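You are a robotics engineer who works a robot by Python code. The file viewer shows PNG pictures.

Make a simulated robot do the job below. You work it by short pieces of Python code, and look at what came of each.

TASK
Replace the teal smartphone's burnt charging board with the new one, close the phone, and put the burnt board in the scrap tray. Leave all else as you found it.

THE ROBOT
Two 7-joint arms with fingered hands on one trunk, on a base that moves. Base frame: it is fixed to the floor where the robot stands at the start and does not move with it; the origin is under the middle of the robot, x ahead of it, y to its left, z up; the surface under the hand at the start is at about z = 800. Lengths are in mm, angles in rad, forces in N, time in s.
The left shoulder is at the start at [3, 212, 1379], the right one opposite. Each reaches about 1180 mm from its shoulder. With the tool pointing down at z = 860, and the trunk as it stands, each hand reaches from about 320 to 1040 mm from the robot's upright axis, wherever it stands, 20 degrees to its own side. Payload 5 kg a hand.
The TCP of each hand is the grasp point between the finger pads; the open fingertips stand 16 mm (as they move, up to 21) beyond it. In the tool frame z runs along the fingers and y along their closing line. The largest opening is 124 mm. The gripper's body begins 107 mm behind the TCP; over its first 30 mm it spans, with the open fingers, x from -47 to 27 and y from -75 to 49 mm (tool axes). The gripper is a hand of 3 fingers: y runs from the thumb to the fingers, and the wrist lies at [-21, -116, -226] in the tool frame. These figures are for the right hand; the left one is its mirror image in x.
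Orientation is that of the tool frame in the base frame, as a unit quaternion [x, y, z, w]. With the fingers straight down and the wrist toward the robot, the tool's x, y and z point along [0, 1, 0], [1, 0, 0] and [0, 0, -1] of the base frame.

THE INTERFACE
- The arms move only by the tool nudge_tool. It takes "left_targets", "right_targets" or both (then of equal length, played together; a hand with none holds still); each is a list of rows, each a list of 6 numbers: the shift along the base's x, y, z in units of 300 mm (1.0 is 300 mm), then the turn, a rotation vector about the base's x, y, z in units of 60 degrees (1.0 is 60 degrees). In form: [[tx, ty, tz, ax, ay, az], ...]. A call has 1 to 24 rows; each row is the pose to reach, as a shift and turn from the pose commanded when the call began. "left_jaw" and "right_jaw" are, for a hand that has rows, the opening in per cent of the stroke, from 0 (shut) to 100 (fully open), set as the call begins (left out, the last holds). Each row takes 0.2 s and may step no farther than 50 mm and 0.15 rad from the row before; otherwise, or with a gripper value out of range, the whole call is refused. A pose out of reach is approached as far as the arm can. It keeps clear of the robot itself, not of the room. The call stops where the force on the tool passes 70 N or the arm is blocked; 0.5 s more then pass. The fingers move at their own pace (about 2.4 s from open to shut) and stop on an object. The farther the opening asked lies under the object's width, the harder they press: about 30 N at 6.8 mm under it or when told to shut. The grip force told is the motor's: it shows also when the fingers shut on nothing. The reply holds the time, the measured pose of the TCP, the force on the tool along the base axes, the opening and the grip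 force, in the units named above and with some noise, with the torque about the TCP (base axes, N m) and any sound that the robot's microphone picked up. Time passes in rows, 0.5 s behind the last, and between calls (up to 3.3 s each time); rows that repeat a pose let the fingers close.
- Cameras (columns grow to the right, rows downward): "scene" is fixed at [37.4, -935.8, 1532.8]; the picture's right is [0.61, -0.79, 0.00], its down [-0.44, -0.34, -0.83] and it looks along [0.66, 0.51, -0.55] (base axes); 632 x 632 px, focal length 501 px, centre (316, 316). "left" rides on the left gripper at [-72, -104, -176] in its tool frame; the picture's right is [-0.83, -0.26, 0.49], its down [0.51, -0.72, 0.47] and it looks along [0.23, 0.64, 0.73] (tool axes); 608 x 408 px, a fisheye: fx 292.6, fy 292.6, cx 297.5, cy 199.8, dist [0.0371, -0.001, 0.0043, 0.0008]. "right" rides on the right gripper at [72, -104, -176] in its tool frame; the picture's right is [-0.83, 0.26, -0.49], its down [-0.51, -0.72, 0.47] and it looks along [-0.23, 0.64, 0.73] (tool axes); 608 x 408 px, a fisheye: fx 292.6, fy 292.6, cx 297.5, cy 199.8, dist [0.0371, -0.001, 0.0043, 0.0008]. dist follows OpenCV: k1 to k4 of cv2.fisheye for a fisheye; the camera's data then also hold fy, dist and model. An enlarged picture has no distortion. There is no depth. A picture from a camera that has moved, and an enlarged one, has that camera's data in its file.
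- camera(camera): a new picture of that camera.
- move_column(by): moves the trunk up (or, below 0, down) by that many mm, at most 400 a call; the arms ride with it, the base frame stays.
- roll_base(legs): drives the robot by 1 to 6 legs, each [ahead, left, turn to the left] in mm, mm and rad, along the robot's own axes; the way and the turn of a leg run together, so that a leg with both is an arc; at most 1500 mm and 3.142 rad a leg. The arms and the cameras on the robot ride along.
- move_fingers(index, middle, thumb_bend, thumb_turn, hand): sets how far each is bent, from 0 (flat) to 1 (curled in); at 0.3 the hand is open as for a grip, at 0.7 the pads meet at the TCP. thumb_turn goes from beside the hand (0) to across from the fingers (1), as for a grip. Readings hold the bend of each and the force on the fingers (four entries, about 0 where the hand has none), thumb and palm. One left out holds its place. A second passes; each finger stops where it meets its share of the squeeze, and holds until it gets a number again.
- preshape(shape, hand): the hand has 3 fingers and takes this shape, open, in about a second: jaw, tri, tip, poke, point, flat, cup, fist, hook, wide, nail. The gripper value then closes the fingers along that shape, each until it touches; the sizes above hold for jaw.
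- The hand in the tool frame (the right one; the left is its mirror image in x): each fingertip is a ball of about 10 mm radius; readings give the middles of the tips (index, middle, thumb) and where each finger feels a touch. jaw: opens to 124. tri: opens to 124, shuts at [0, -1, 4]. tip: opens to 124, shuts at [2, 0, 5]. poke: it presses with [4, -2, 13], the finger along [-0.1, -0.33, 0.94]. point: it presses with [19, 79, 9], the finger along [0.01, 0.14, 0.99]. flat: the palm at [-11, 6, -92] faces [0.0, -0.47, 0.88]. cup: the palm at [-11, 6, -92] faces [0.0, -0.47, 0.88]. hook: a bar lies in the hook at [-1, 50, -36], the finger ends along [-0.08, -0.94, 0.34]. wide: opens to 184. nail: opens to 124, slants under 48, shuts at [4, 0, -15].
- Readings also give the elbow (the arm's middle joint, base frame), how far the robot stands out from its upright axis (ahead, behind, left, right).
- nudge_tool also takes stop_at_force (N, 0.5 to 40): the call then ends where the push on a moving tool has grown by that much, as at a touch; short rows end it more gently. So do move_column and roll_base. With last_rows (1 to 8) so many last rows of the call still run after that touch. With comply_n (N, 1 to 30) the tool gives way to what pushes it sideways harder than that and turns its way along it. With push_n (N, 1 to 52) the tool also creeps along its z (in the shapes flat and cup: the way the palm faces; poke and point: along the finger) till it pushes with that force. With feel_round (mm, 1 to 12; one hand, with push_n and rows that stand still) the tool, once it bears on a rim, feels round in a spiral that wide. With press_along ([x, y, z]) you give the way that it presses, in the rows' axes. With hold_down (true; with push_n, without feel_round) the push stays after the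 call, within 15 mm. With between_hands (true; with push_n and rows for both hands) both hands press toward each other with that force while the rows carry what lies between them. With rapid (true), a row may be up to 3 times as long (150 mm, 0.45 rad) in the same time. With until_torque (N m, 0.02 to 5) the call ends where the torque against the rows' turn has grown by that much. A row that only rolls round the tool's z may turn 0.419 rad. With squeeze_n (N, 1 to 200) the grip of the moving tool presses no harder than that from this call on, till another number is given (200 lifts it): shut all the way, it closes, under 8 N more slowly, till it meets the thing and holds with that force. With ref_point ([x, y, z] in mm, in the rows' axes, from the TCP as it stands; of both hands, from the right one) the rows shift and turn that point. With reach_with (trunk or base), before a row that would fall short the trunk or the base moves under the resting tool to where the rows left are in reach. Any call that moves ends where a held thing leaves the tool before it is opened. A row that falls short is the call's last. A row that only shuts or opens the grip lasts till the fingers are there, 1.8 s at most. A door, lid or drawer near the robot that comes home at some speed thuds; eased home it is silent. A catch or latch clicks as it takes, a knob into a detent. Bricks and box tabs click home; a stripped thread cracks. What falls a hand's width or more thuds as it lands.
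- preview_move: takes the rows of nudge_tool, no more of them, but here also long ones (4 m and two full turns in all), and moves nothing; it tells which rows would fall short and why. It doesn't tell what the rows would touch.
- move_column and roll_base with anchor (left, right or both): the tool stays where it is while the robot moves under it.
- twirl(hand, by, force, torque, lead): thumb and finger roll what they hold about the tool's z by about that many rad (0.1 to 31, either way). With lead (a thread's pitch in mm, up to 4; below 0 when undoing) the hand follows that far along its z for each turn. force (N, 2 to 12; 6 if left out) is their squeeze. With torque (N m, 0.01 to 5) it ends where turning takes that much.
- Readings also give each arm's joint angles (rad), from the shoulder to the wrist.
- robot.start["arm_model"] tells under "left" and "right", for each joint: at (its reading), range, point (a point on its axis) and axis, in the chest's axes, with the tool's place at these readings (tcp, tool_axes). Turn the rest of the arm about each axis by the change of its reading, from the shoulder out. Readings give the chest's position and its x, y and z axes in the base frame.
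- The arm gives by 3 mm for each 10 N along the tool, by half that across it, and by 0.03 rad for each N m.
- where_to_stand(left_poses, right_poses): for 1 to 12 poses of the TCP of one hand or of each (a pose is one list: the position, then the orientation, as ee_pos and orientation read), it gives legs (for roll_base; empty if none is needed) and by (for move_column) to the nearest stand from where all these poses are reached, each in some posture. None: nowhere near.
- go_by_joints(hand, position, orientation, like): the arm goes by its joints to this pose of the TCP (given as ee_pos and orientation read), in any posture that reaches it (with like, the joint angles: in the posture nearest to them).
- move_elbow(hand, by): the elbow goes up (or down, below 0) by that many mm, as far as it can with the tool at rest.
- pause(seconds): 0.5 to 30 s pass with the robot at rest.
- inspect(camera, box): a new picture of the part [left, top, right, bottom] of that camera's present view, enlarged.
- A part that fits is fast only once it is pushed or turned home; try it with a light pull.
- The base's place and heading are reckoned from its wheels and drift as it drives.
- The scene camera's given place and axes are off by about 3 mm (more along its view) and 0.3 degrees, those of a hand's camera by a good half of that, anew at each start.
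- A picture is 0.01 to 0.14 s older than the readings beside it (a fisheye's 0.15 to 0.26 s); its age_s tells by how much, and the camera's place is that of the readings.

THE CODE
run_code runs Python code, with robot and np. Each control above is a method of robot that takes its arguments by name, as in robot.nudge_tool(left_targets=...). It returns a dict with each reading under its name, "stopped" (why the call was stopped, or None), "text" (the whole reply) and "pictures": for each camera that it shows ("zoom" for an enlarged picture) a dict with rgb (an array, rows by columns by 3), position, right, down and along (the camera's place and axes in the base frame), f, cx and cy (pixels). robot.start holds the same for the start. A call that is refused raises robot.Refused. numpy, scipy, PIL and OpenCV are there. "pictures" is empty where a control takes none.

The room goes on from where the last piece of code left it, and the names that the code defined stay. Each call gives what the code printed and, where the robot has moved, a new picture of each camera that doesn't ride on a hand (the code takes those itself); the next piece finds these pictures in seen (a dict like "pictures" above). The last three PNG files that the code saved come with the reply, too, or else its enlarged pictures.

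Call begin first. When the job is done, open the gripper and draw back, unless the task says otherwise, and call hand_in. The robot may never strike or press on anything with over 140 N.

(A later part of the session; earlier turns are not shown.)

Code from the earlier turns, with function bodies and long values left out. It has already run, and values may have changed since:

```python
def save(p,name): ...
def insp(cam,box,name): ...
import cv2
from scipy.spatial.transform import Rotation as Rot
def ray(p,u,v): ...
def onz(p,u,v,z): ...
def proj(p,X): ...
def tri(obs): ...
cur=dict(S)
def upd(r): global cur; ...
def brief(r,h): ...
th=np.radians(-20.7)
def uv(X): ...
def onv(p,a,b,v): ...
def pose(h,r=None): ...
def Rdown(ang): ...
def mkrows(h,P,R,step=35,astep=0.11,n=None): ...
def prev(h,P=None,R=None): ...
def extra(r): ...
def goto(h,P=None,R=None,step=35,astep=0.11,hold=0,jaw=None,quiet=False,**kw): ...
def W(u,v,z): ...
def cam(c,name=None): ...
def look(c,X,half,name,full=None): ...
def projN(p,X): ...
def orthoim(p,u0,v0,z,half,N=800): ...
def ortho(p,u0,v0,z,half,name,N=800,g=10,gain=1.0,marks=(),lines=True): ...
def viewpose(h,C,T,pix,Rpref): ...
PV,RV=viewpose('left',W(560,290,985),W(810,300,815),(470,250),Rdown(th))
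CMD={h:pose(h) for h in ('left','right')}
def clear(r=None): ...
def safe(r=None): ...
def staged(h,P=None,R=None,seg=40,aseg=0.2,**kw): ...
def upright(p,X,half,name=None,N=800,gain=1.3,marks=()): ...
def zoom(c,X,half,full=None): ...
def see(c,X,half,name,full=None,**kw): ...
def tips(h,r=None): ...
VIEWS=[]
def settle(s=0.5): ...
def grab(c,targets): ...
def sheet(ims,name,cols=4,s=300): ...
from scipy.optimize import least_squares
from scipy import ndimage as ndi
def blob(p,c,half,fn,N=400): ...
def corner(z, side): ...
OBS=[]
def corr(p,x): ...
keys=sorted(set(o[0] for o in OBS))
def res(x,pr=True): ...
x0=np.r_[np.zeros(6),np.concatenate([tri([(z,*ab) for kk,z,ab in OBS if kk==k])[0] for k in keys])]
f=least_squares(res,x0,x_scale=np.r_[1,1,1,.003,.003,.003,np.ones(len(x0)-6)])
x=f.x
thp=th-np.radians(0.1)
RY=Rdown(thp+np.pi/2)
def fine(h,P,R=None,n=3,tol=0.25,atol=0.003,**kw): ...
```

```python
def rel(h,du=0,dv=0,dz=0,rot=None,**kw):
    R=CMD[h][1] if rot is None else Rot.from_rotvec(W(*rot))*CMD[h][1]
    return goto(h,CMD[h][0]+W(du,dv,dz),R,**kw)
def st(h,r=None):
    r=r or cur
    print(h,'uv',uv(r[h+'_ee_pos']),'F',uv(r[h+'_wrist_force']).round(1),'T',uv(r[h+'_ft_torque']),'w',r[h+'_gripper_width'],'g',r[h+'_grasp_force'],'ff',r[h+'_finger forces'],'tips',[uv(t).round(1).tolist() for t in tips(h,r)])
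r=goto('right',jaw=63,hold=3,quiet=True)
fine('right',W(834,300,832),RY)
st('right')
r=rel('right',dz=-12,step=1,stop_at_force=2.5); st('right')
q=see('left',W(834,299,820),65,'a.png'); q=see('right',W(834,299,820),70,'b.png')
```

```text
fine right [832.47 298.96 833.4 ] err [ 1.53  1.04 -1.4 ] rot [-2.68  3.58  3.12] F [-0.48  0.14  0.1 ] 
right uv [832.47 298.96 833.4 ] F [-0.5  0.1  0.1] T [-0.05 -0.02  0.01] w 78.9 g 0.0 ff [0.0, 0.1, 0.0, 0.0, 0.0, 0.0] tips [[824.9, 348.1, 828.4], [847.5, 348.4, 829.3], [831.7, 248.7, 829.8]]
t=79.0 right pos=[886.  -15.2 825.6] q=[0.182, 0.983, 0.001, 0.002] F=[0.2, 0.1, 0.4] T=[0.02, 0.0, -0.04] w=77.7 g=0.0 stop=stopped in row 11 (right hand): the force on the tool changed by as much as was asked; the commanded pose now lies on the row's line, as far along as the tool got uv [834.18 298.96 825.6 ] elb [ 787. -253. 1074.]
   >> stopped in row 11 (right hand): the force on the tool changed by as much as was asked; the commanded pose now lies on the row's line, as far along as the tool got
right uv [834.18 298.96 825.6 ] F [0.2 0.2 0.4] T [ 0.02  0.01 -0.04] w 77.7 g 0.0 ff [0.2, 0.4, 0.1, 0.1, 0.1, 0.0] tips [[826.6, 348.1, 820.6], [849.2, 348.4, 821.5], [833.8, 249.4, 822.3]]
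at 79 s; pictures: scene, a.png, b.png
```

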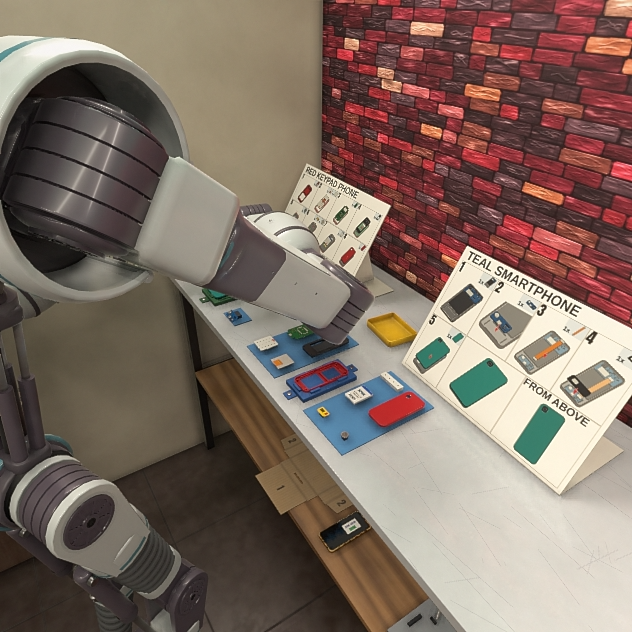

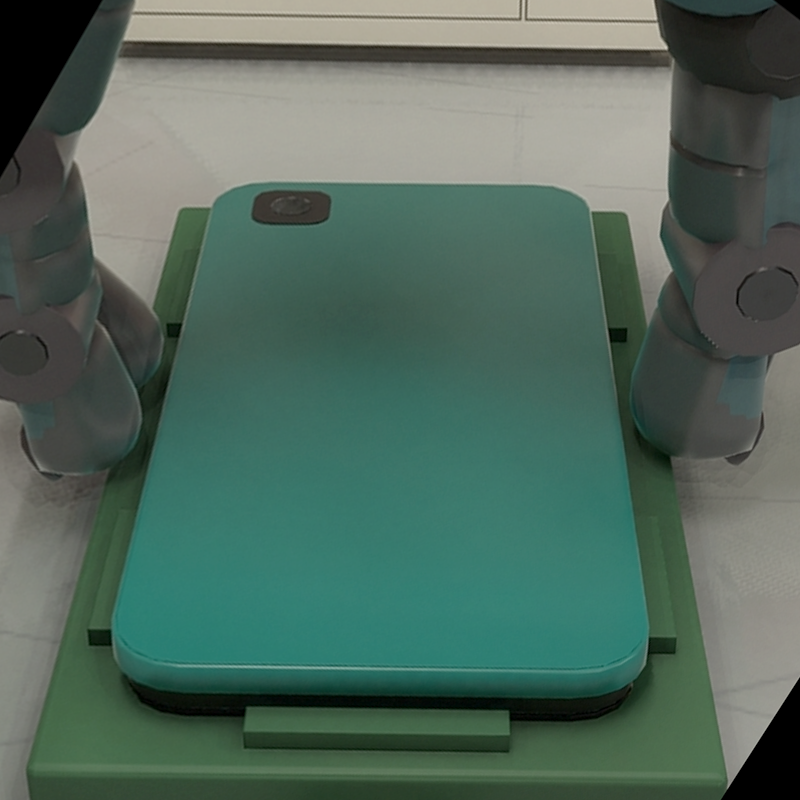

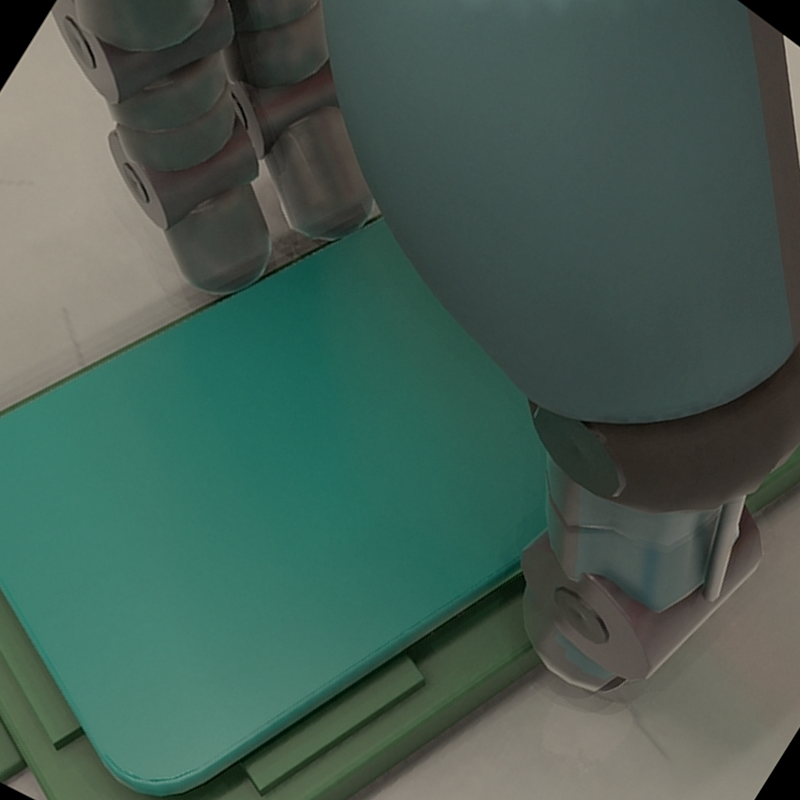

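```python
for i in range(4):
    r=rel('right',dz=-1,hold=2,quiet=True); st('right')
    if r['right_wrist_force'][2]>2.5: break
print(r['text'])
```

```text
right uv [834.05 299.02 825.3 ] F [0.4 0.3 1.6] T [0.03 0.03 0.04] w 78.9 g 0.0 ff [0.5, 0.8, 0.0, 0.0, 0.7, 0.0] tips [[826.5, 348.2, 820.3], [850.3, 347.7, 820.3], [833.8, 249.3, 821.5]]
right uv [834.35 298.49 825.5 ] F [2.  1.4 3.4] T [ 0.06 -0.04  0.  ] w 78.6 g 0.0 ff [0.7, 1.5, 0.1, 0.0, 1.4, 0.0] tips [[826.8, 347.6, 820.5], [850.6, 347.1, 820.5], [834.1, 248.8, 821.6]]
time: 80.5
left_ee_pos: [827.5, 121.1, 923.1]
left_orientation: [0.722, 0.601, 0.248, 0.236]
left_wrist_force: [0.2, 0.8, 0.1]
left_mean force: [0.1, 0.4, -0.4]
left_ft_torque: [-0.04, 0.0, 0.0]
left_gripper_width: 0.0
left_grasp_force: 0.0
left_shape: fist
left_bend: [1.0, 1.0, 0.85, 0.83]
left_finger forces: [0.0, 0.1, 0.0, 0.0, 0.0, 0.0]
left_fingertips: [[-7.4, -6.9, -70.5], [13.8, -8.3, -70.1], [-27.0, 20.2, -23.6]]
left_joint angles: [-0.021, 0.417, 0.119, 1.957, 0.88, -0.534, -0.511]
left_elbow: [165.6, 119.7, 941.9]
right_ee_pos: [886.0, -15.7, 825.5]
right_orientation: [0.182, 0.983, 0.001, 0.003]
right_wrist_force: [2.4, 0.6, 3.4]
right_mean force: [0.83, 0.31, 3.6]
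right_ft_torque: [0.04, -0.06, 0.0]
right_gripper_width: 78.6
right_grasp_force: 0.0
right_shape: jaw
right_bend: [0.45, 0.45, 0.45, 0.99]
right_finger forces: [0.7, 1.5, 0.1, 0.0, 1.4, 0.0]
right_fingertips: [[7.8, 49.1, 5.1], [-16.0, 48.7, 5.2], [0.0, -49.7, 3.7]]
right_touch: [[8.0, 46.2, 12.8], [-16.1, 45.3, 13.9], [-0.7, -47.7, 12.7]]
right_joint angles: [0.956, 0.223, -1.173, 1.354, 0.895, -0.93, -0.105]
right_elbow: [648.1, -517.5, 1069.3]
right joints allow a turn about the tool's z of: [1.92, -1.571]
trunk travel left (down, up): [-563.0, 1.0]
robot x, y, heading: [244.7, -284.4, 0.141]
stands out: [738.0, 260.0, 511.0, 377.0]
chest position: [229.4, -285.6, 1380.8]
chest axes: [[0.9831, 0.1384, -0.1198], [-0.1394, 0.9902, 0.0001], [0.1186, 0.0166, 0.9928]]
stops so far: 2
at 81 s; pictures: scene
```

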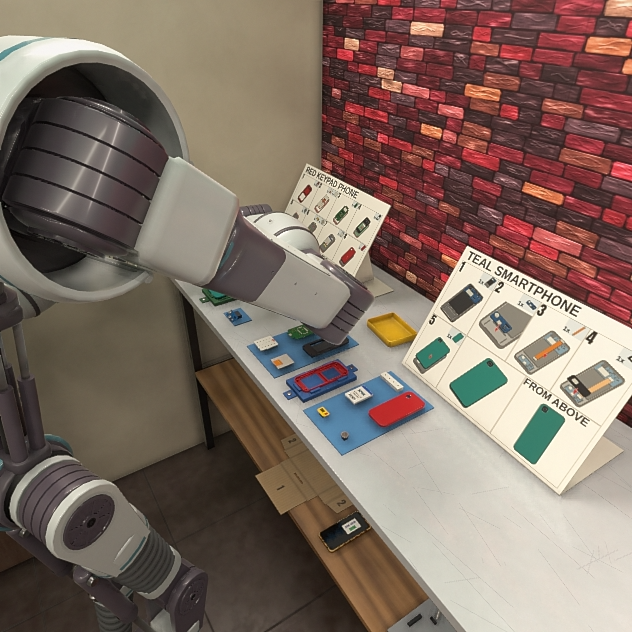

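```python
def tch(h,r=None):
    r=r or cur; P,R=pose(h,r); t=r.get(h+'_touch')
    if t: print('  touch',[uv(P+R.apply(a)).round(1).tolist() if a is not None and len(a)==3 else None for a in t], 'meanF', uv(r[h+'_mean force']) if h+'_mean force' in r else None)
    else: print('  no touch','meanF', uv(r[h+'_mean force']) if h+'_mean force' in r else None)
REF_cover_L=zoom('left',W(820,300,815),75)
r=rel('right',dz=0.5,hold=1,quiet=True)
r=goto('right',jaw=0,hold=8,squeeze_n=20); st('right'); tch('right')
q=see('left',W(834,299,820),65,'a.png'); q=see('right',W(834,299,820),70,'b.png')
```

```text
t=83.0 right pos=[885.2 -13.5 825. ] q=[0.181, 0.983, 0.003, 0.003] F=[1.2, 0.9, 5.1] T=[0.09, -0.11, 0.0] w=68.1 g=19.8 stop=None uv [832.83 300.27 825.  ] elb [ 789. -256. 1072.]
right uv [832.83 300.27 825.  ] F [0.8 1.3 5.1] T [ 0.12 -0.07  0.  ] w 68.1 g 19.8 ff [13.6, 9.0, 0.0, 0.0, 20.0, 0.1] tips [[823.9, 342.4, 820.7], [848.2, 346.3, 820.1], [832.7, 255.7, 820.5]]
  touch [[823.6, 336.7, 819.7], [853.1, 345.2, 810.9], [832.0, 261.7, 819.7]] meanF [0.74 1.43 4.23]
at 83 s; pictures: scene, a.png, b.png
```

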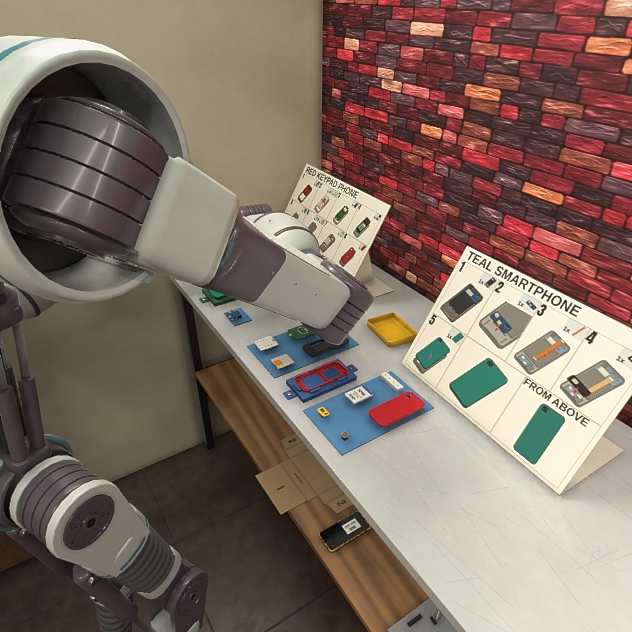

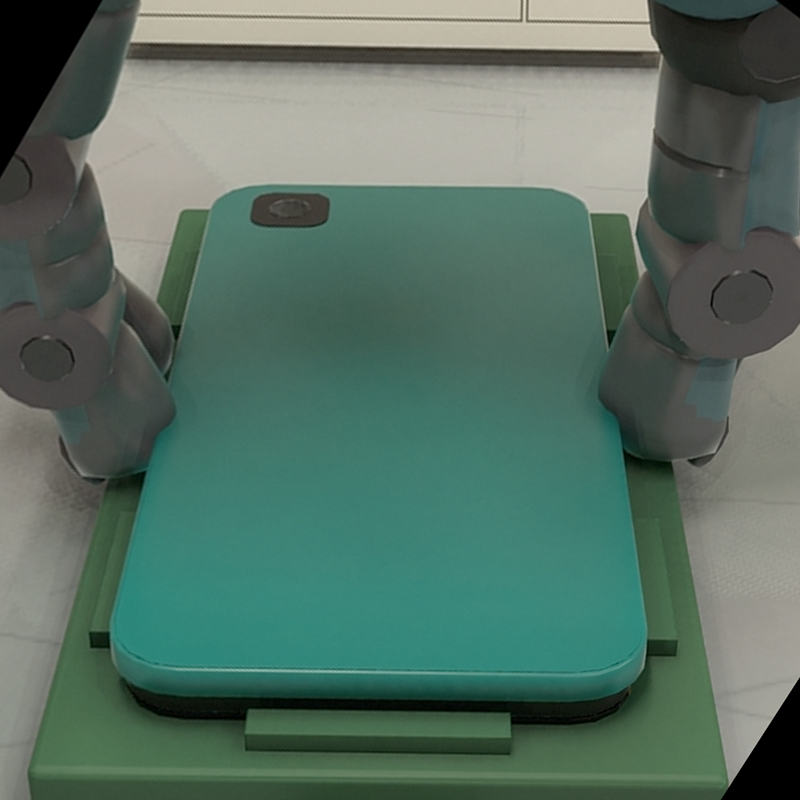

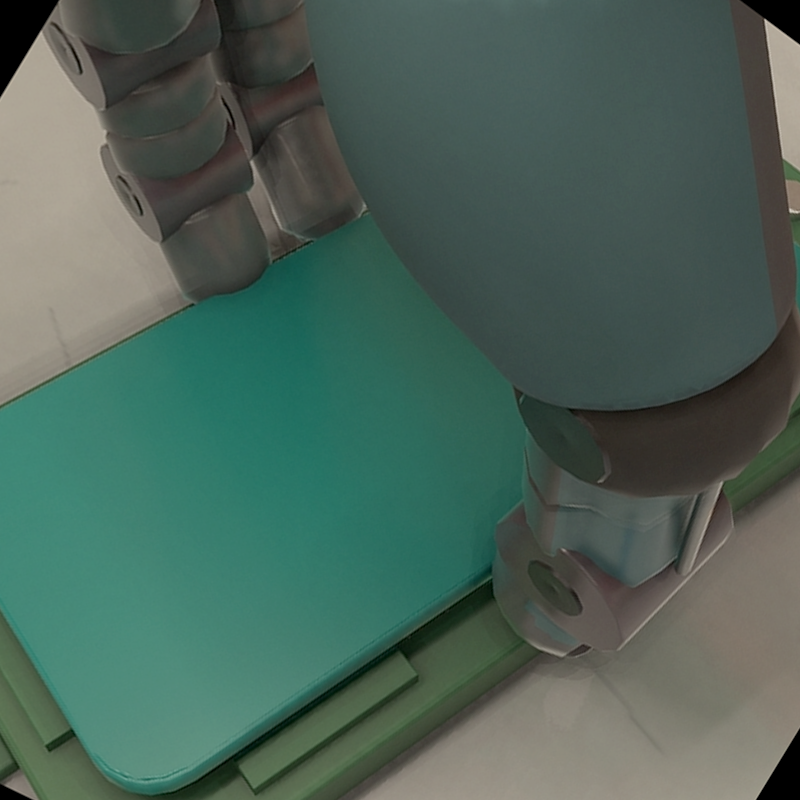

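```python
for i in range(5):
    r=rel('right',dz=1,hold=2,quiet=True); st('right'); tch('right')
q=see('left',W(834,299,820),65,'a.png')
```

```text
right uv [832.77 300.14 825.1 ] F [1.7 2.9 1.8] T [ 0.05 -0.05  0.02] w 68.2 g 20.1 ff [13.6, 9.3, 0.1, 0.0, 19.4, 0.1] tips [[823.7, 343.0, 820.1], [848.1, 346.1, 820.1], [832.7, 255.6, 820.7]]
  touch [[824.4, 337.0, 818.7], [852.6, 344.3, 810.9], [833.3, 262.2, 820.0]] meanF [1.72 2.22 1.8 ]
right uv [832.8  300.05 825.2 ] F [1.7 3.3 0.3] T [0.08 0.01 0.  ] w 68.2 g 19.6 ff [13.6, 9.2, 0.0, 0.0, 18.8, 0.0] tips [[823.8, 342.9, 820.2], [848.2, 347.2, 820.2], [832.7, 255.5, 820.8]]
  touch [[823.4, 336.4, 820.3], [853.7, 345.6, 810.9], [832.6, 262.8, 820.5]] meanF [ 1.36  3.54 -0.29]
right uv [832.84 299.95 825.4 ] F [ 0.9  3.9 -1.7] T [ 0.05 -0.01  0.01] w 68.1 g 20.3 ff [13.6, 9.2, 0.0, 0.1, 18.3, 0.0] tips [[824.0, 342.8, 820.3], [848.4, 347.1, 820.3], [832.6, 255.4, 821.1]]
  touch [[824.4, 336.2, 820.0], [852.8, 344.6, 809.6], [832.5, 262.4, 821.7]] meanF [ 1.63  3.16 -2.  ]
right uv [834.08 299.78 827.  ] F [-0.2  2.3 -3.7] T [-0.03  0.01  0.01] w 68.1 g 19.7 ff [12.7, 7.8, 0.1, 0.2, 18.5, 0.0] tips [[825.1, 342.6, 821.7], [849.1, 345.9, 822.2], [833.9, 255.2, 822.9]]
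  touch [[825.0, 336.1, 821.4], [855.1, 344.2, 810.8], [834.0, 262.9, 823.0]] meanF [ 0.11  2.09 -3.32]
   >> heard: pop
right uv [833.46 298.58 829.3 ] F [-0.1  0.6 -0.3] T [-0.01 -0.   -0.02] w 67.1 g 20.6 ff [13.3, 5.7, 0.0, 0.0, 19.0, 0.0] tips [[825.5, 341.3, 824.4], [848.5, 342.8, 826.4], [833.3, 254.0, 825.1]]
  touch [[825.2, 333.8, 824.6], [849.0, 334.3, 824.7], [833.0, 261.7, 825.8]] meanF [-0.14 -0.08 -0.29]
at 87 s; pictures: scene, a.png
```

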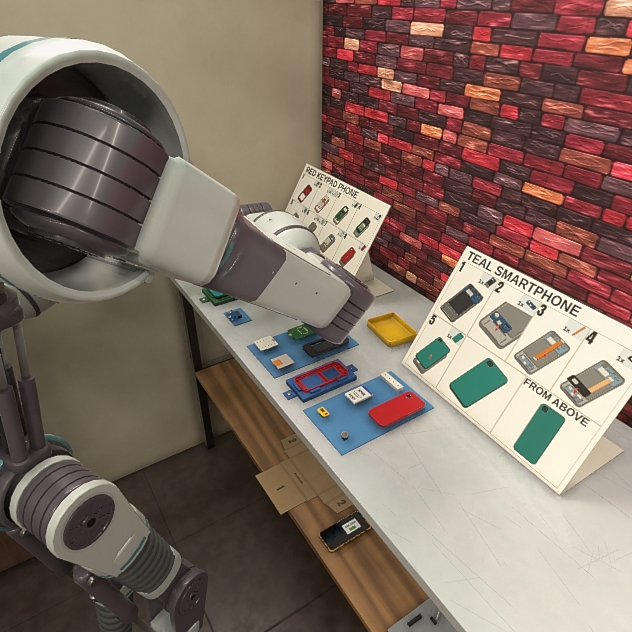

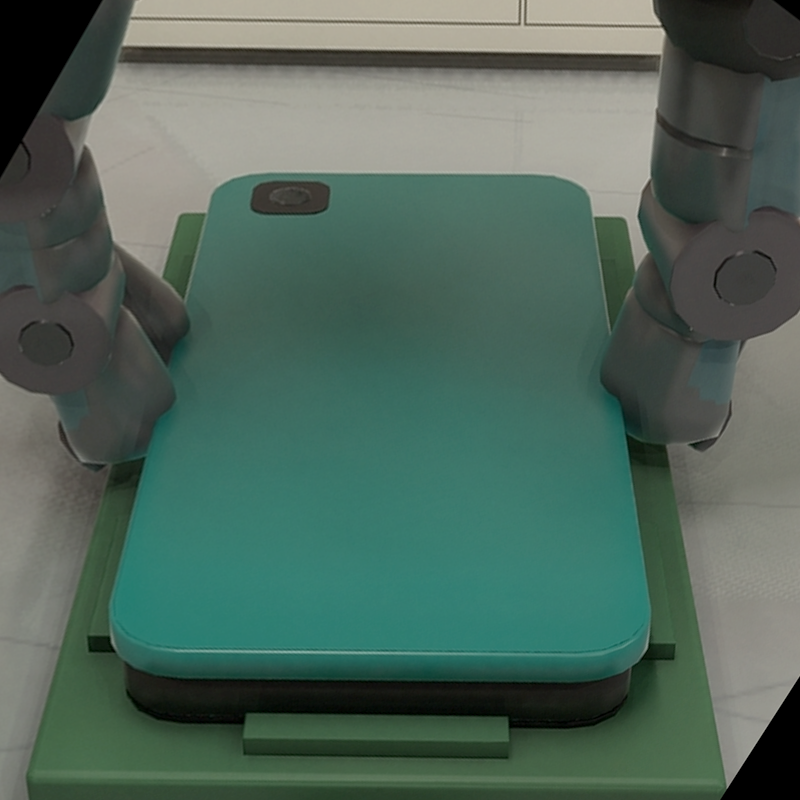

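```python
COVER_POP=pose('right'); 
for i in range(2):
    r=rel('right',dz=3,step=1,hold=1,quiet=True); st('right')
COVER_UP_L=zoom('left',W(820,300,815),75); COVER_UP=pose('right')
r=rel('right',dz=50,step=5); st('right')
q=see('left',W(820,299,820),65,'a.png'); p=cam('right','b.png')
```

```text
right uv [833.31 298.42 833.1 ] F [ 0.4 -0.5 -0.9] T [-0.02 -0.03 -0.03] w 66.7 g 19.8 ff [13.4, 5.7, 0.1, 0.1, 19.0, 0.0] tips [[825.3, 341.2, 828.3], [848.3, 342.7, 830.3], [833.1, 253.8, 828.8]]
right uv [834.7  299.27 834.4 ] F [ 0.1  0.6 -1. ] T [0.01 0.01 0.02] w 66.7 g 19.5 ff [13.4, 5.6, 0.0, 0.1, 19.0, 0.0] tips [[826.7, 342.0, 829.6], [849.7, 343.5, 831.5], [834.5, 254.7, 830.1]]
t=90.7 right pos=[884.1 -14.8 884.4] q=[0.182, 0.983, 0.001, 0.002] F=[0.4, -0.2, -0.3] T=[0.02, -0.01, -0.04] w=66.3 g=20.3 stop=None uv [832.26 298.66 884.4 ] elb [ 805. -258. 1089.]
right uv [832.26 298.66 884.4 ] F [ 0.4 -0.  -0.3] T [ 0.02 -0.   -0.04] w 66.3 g 20.3 ff [13.6, 5.3, 0.1, 0.0, 19.1, 0.1] tips [[823.1, 341.8, 879.8], [848.9, 343.2, 879.8], [832.1, 254.1, 880.1]]
at 91 s; pictures: scene, a.png, b.png
```

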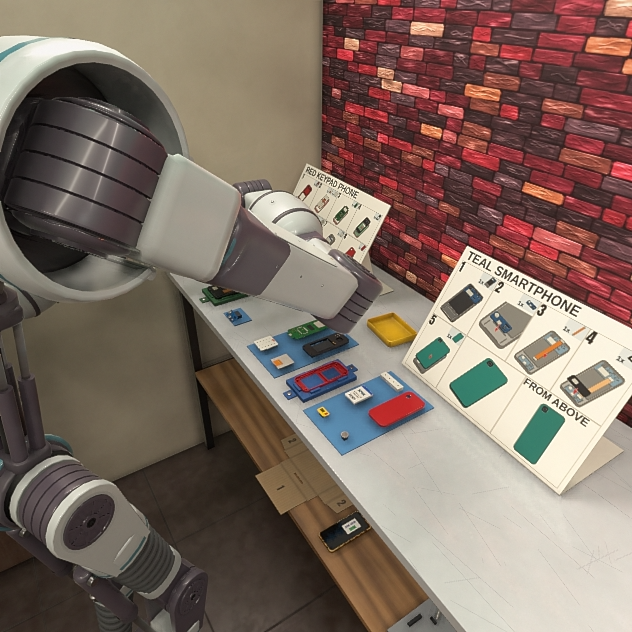

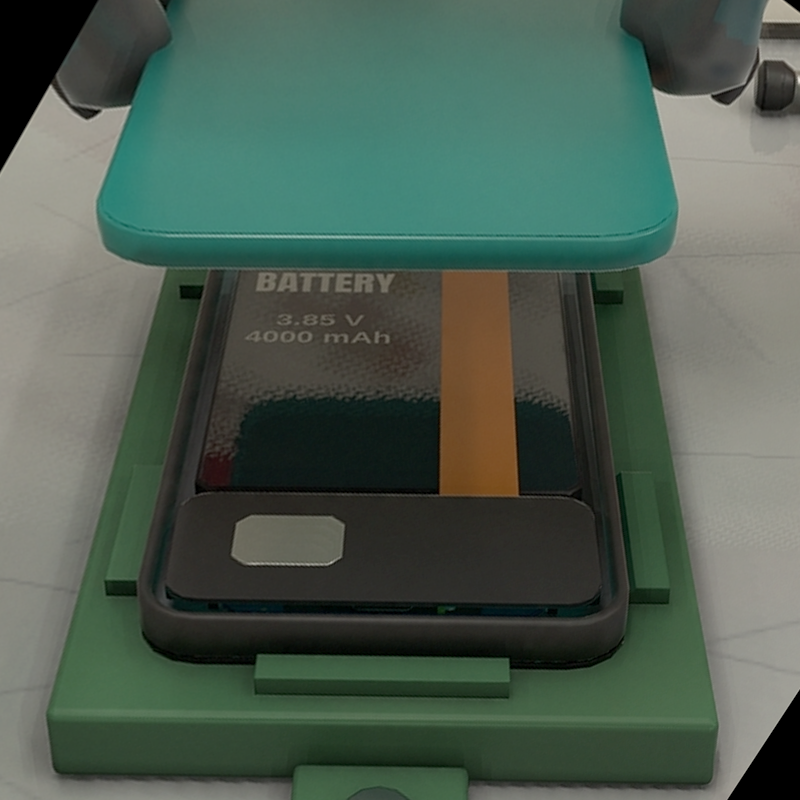

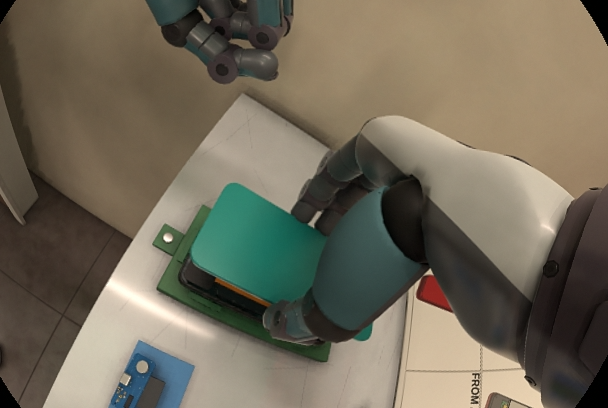

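```python
ok=staged('left',PV+W(-50,-10,30),RV,seg=20); print(clear())
prev('right',W(840,422,815),RY)
ok=ok and staged('right',W(840,422,860),RY,seg=35)
st('right')
p=cam('left','a.png'); p=cam('right','b.png')
```

```text
t=93.1 left pos=[777.3 130.7 954.4] q=[0.722, 0.601, 0.248, 0.236] F=[0.6, -0.5, -0.2] T=[-0.01, 0.01, 0.02] w=0.0 g=0.1 stop=None uv [680.92 397.02 954.4 ] elb [ 67. 162. 954.]
(np.float64(207.97507468772702), np.float64(382.975074687727))
every row is in reach
right fingertips at the last pose, as now bent (base frame): [[941.0, 142.0, 810.0], [965.0, 134.0, 810.0], [918.0, 56.0, 811.0]]
t=96.5 right pos=[935.   97.4 858.9] q=[0.182, 0.983, -0.001, 0.0] F=[-0.1, -0.7, -0.2] T=[-0.02, 0.0, -0.02] w=66.3 g=20.0 stop=None uv [840.21 421.61 858.9 ] elb [ 764. -122. 1124.]
right uv [840.21 421.61 858.9 ] F [ 0.2 -0.7 -0.2] T [-0.02 -0.01 -0.02] w 66.3 g 20.0 ff [13.5, 5.5, 0.1, 0.0, 18.9, 0.1] tips [[831.0, 464.7, 854.1], [856.8, 466.1, 854.0], [840.0, 377.0, 854.8]]
at 96 s; pictures: scene, a.png, b.png
```

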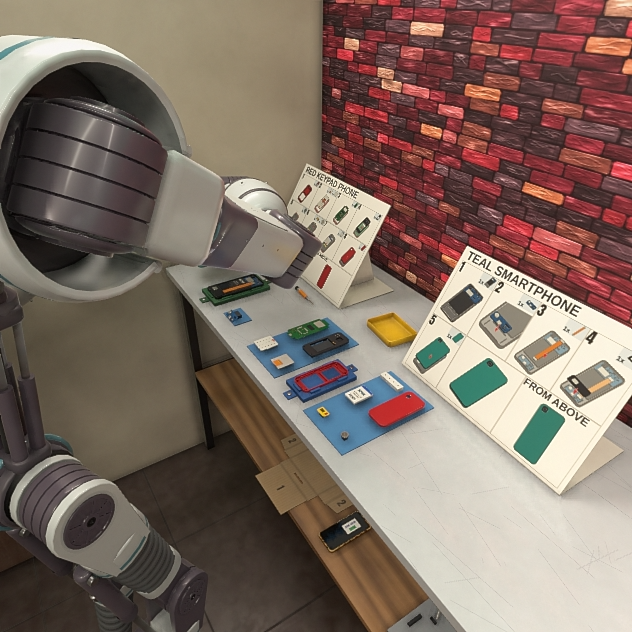

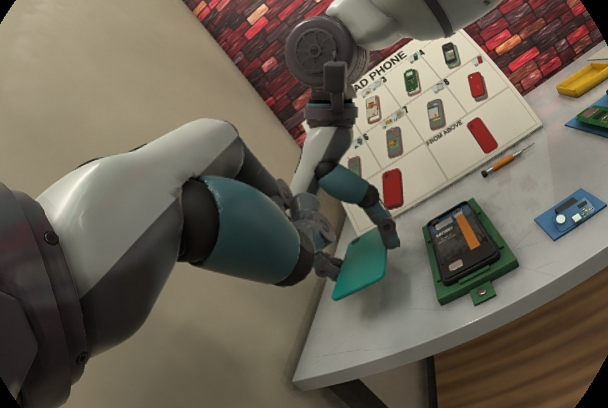

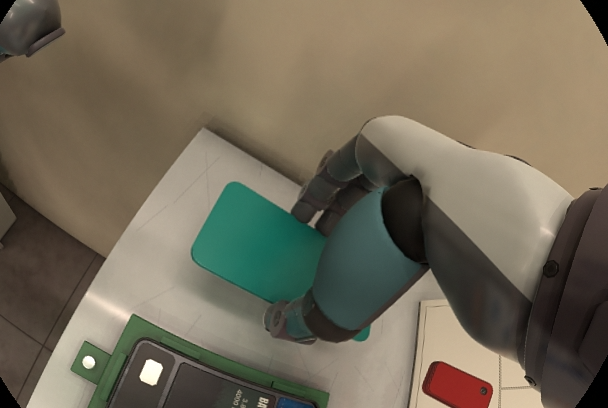

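```python
r=goto('right',W(840,422,825),RY,step=6)
r=rel('right',dz=-18,step=1.5,stop_at_force=3); st('right'); tch('right')
r=rel('right',dz=-0.8,hold=2,quiet=True); st('right'); tch('right')
q=see('left',W(810,422,805),65,'a.png'); q=see('right',W(820,422,805),80,'b.png')
```

```text
t=98.1 right pos=[934.2  97.5 824.9] q=[0.183, 0.983, 0.0, 0.0] F=[0.1, -0.3, -0.4] T=[-0.01, -0.02, 0.03] w=66.3 g=19.8 stop=None uv [839.43 421.42 824.9 ] elb [ 773. -119. 1143.]
t=100.1 right pos=[933.8  99.6 816.8] q=[0.182, 0.983, 0.001, 0.0] F=[0.0, 0.6, 0.5] T=[0.0, 0.03, 0.01] w=66.3 g=19.8 stop=stopped in row 8 (right hand): the force on the tool changed by as much as was asked; the commanded pose now lies on the row's line, as far along as the tool got uv [838.31 423.25 816.8 ] elb [ 777. -113. 1155.]
   >> stopped in row 8 (right hand): the force on the tool changed by as much as was asked; the commanded pose now lies on the row's line, as far along as the tool got
right uv [838.31 423.25 816.8 ] F [-0.2  0.6  0.5] T [-0.01  0.03  0.01] w 66.3 g 19.8 ff [13.0, 6.7, 0.0, 0.0, 19.0, 0.0] tips [[829.1, 466.4, 812.2], [853.5, 466.8, 811.9], [838.1, 378.7, 812.5]]
  touch [[830.2, 459.8, 811.8], [853.6, 460.4, 811.4], [838.6, 386.2, 812.6]] meanF None
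right uv [838.37 423.37 816.6 ] F [ 0.4 -0.1  2.7] T [ 0.12 -0.01 -0.03] w 66.3 g 20.3 ff [12.9, 8.4, 0.0, 0.0, 19.0, 0.0] tips [[829.2, 466.5, 812.1], [853.6, 466.9, 811.8], [838.1, 378.8, 812.2]]
  touch [[829.9, 459.7, 811.7], [852.4, 460.9, 808.6], [838.9, 385.8, 812.3]] meanF [ 0.11 -0.42  1.84]
at 101 s; pictures: scene, a.png, b.png
```

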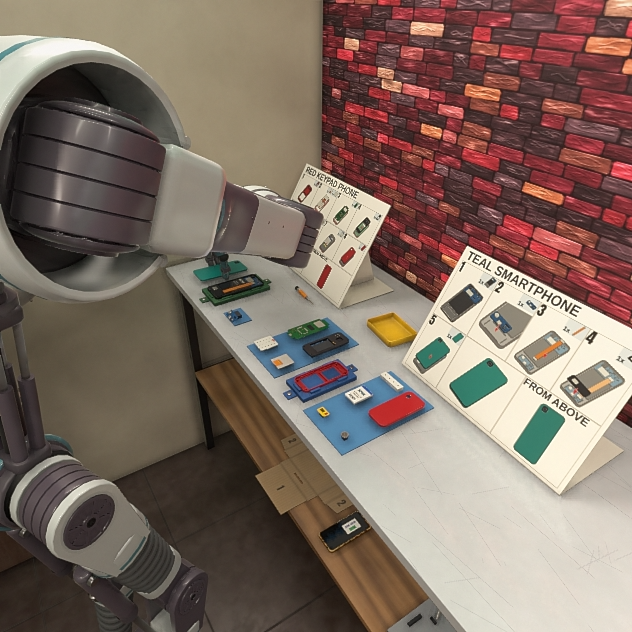

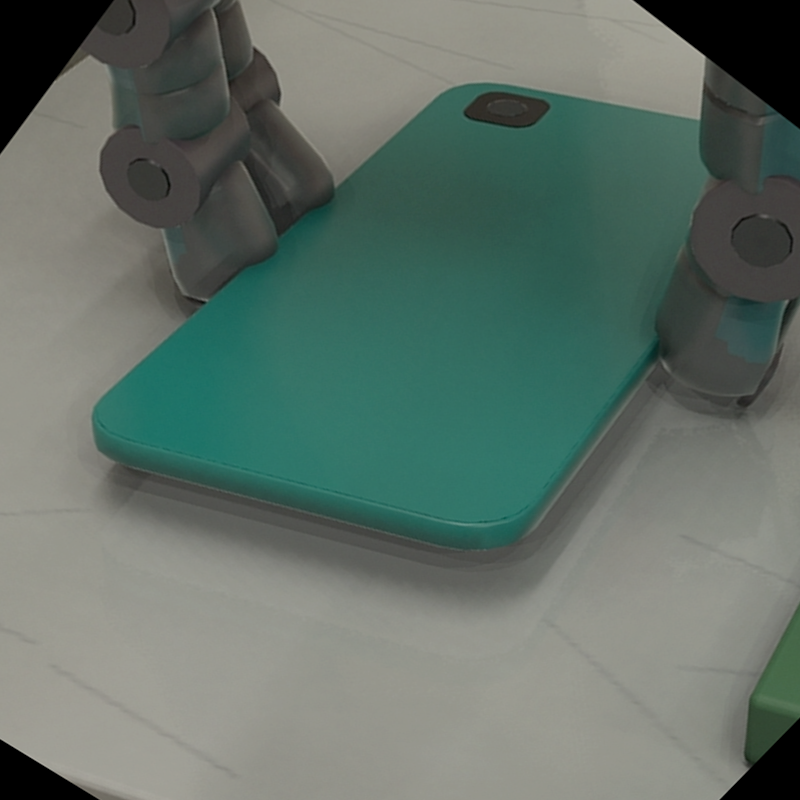

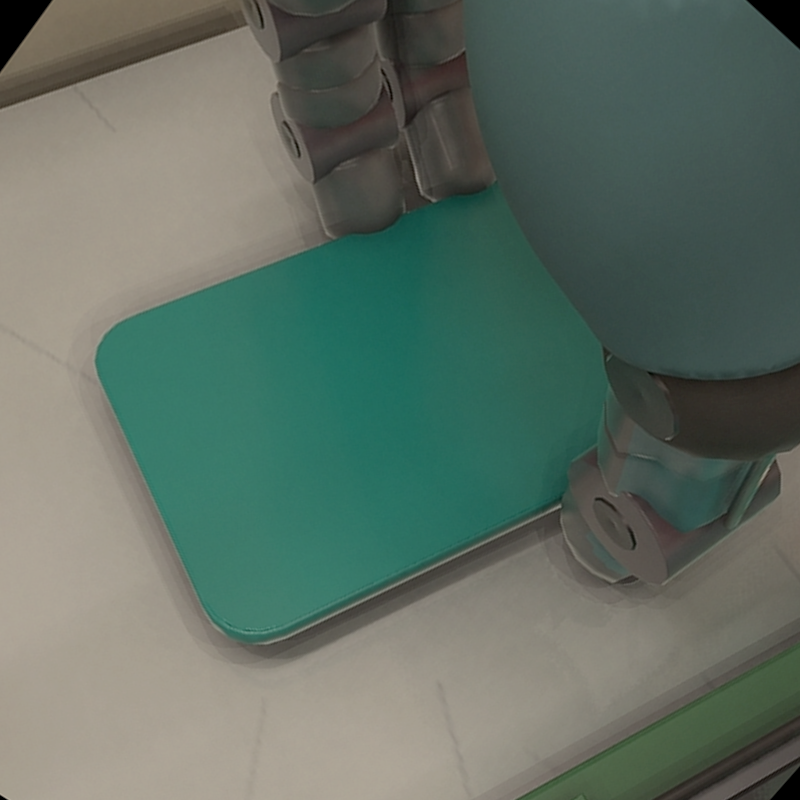

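```python
r=goto('right',jaw=0,hold=4,squeeze_n=4,quiet=True); st('right')
r=goto('right',jaw=63,hold=5); st('right'); tch('right')
COVER_TABLE=pose('right')
q=see('left',W(810,422,805),65,'a.png'); q=see('right',W(820,422,805),80,'b.png')
```

```text
right uv [838.03 423.14 816.7 ] F [-0.6 -0.4  2.3] T [ 0.16 -0.    0.  ] w 69.2 g 3.8 ff [4.4, 2.8, 0.0, 0.0, 4.3, 0.1] tips [[830.2, 466.4, 811.5], [854.2, 466.7, 811.3], [837.7, 377.3, 813.3]]
t=104.6 right pos=[933.8  99.8 817.2] q=[0.183, 0.983, 0.003, 0.001] F=[0.1, 0.1, 2.3] T=[0.08, -0.09, 0.04] w=79.3 g=0.0 stop=None uv [838.24 423.43 817.2 ] elb [ 779. -116. 1153.]
right uv [838.24 423.43 817.2 ] F [0.1 0.1 2.3] T [ 0.11 -0.06  0.04] w 79.3 g 0.0 ff [0.1, 2.4, 0.1, 0.0, 0.0, 0.0] tips [[830.4, 471.3, 812.3], [855.1, 472.2, 811.5], [837.9, 373.7, 813.2]]
  touch [None, [849.1, 471.6, 799.8], None] meanF [ 0.04 -0.58  2.08]
at 105 s; pictures: scene, a.png, b.png
```

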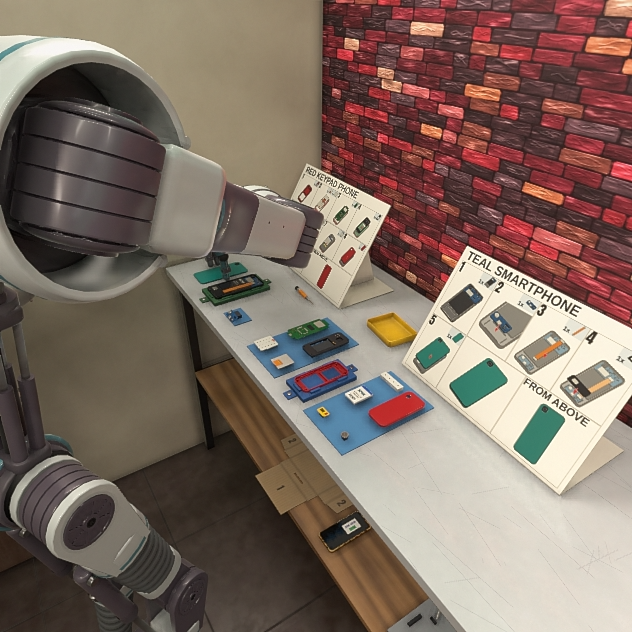

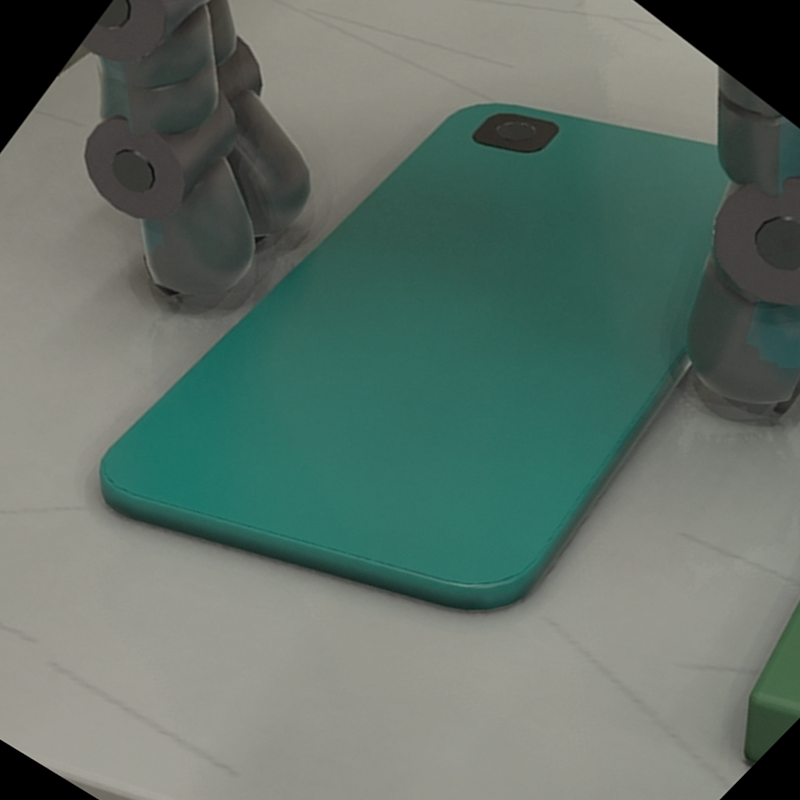

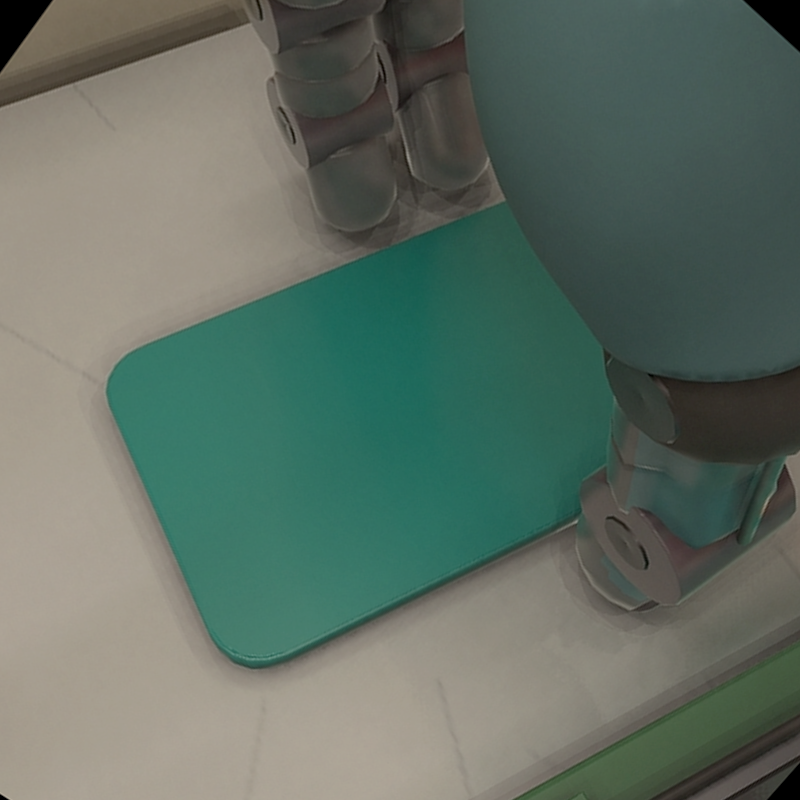

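```python
r=rel('right',dz=50,step=10)
ok=staged('right',W(850,300,880),RY)
ok=ok and staged('right',W(905,230,870),Rdown(th+np.radians(10)))
settle(); p=cam('right','c.png')
zR=zoom('right',W(834,300,818),90,p); ortho(zR,836,299,818,85,'a.png',gain=1.5,N=1000,lines=False)
zR2=zoom('right',W(778,300,818),42,p); ortho(zR2,780,299,818,42,'b.png',gain=1.7,g=5,lines=False)
print(uv(p['position']))
```

```text
t=106.2 right pos=[933.6  99.3 865.8] q=[0.183, 0.983, 0.0, 0.001] F=[0.7, -0.1, 0.9] T=[0.0, 0.02, -0.02] w=80.1 g=0.1 stop=None uv [838.23 422.89 865.8 ] elb [ 797. -125. 1172.]
t=109.6 right pos=[901.3 -21.3 879.7] q=[0.179, 0.984, -0.001, 0.0] F=[0.5, -0.7, 1.3] T=[-0.02, 0.03, 0.0] w=80.2 g=0.2 stop=None uv [850.64 298.66 879.7 ] elb [ 851. -257. 1168.]
t=116.8 right pos=[ 929.7 -105.6  869.8] q=[0.769, 0.639, 0.001, -0.003] F=[0.8, -0.1, 0.8] T=[-0.01, 0.03, 0.01] w=80.2 g=0.1 stop=None uv [907.01 229.84 869.8 ] elb [ 805. -257. 1089.]
[ 790.15  279.97 1047.1 ]
at 117 s; pictures: scene, c.png, a.png, b.png
```

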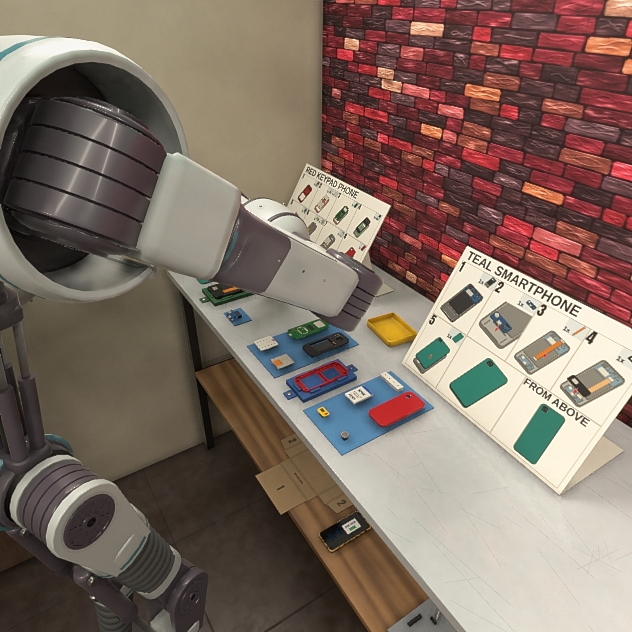

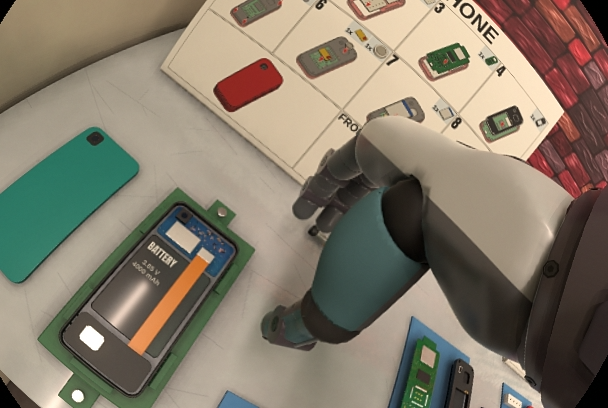

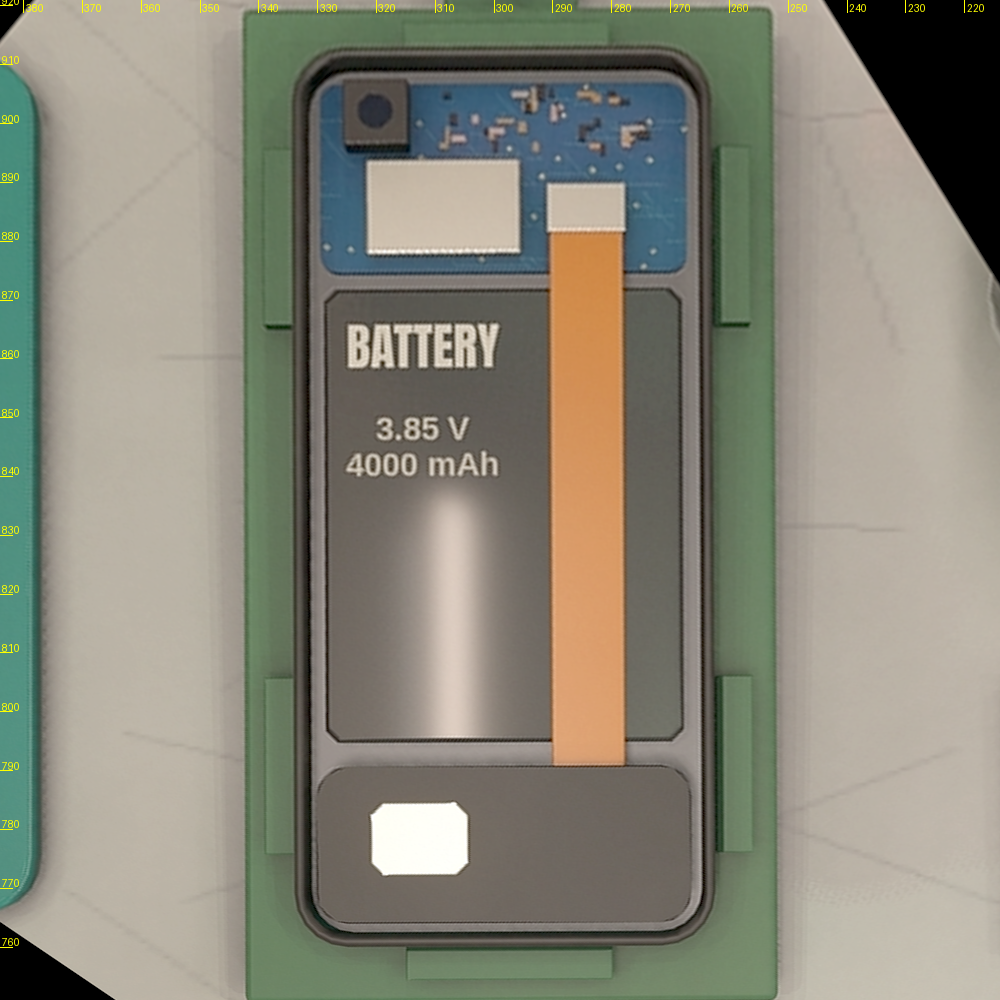

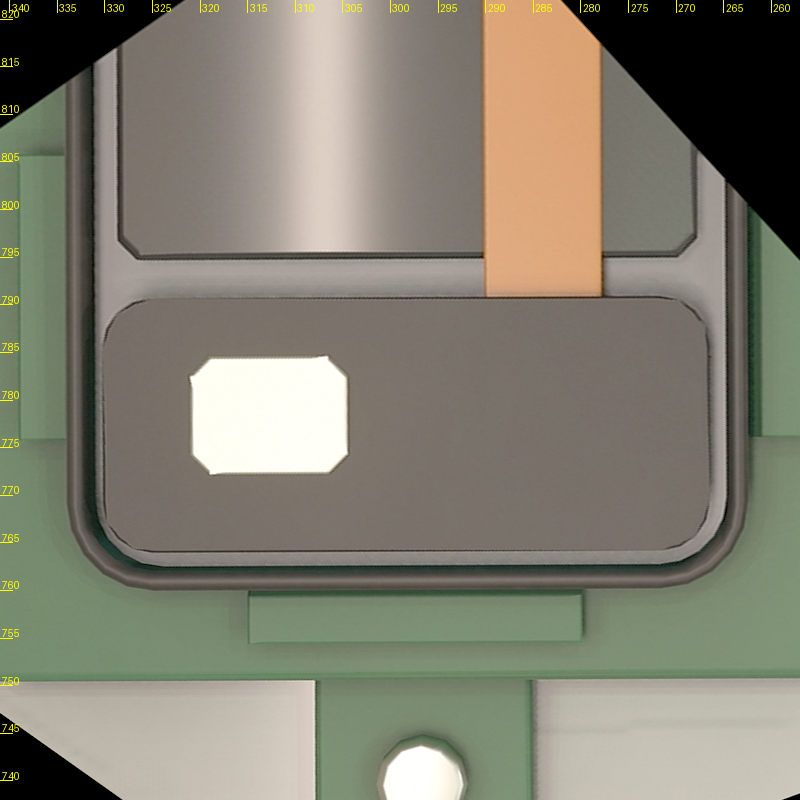

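```python
TOP0=zR; TOP0b=zR2
PL,RL=viewpose('left',W(560,290,900),W(790,300,815),(470,250),Rdown(th))
prev('left',PL,RL)
ok=staged('left',PV,RV,seg=20)
settle()
qa=see('left',W(778,299,818),40,'a.png',gain=1.8)
ok=staged('left',PL,RL,seg=20,aseg=0.1); print(clear())
settle()
qb=see('left',W(778,299,818),40,'b.png',gain=1.8)
```

```text
TCP [740.7  407.95 879.72] wrist [492.19 369.08 920.99] tool z [ 0.78  0.19 -0.59] tool y [0.58 0.13 0.8 ]
every row is in reach
left fingertips at the last pose, as now bent (base frame): [[776.0, 121.0, 916.0], [778.0, 143.0, 916.0], [826.0, 95.0, 910.0]]
t=120.3 left pos=[828.3 122.7 923.3] q=[0.722, 0.601, 0.248, 0.236] F=[0.2, -0.1, -0.2] T=[0.02, 0.0, 0.0] w=0.0 g=0.1 stop=None uv [731.46 407.56 923.3 ] elb [110. 175. 945.]
HALT t=123.2 left pos=[833.7 122.1 894.8] q=[0.692, 0.592, 0.282, 0.301] F=[0.0, -0.5, -0.1] T=[0.03, 0.0, 0.01] w=0.0 g=0.0 stop=None [ 77.06 223.25 978.7 ] [ 804.05 -257.3  1093.8 ]
(np.float64(146.74866259062827), np.float64(321.74866259062827))
at 124 s; pictures: scene, a.png, b.png
```

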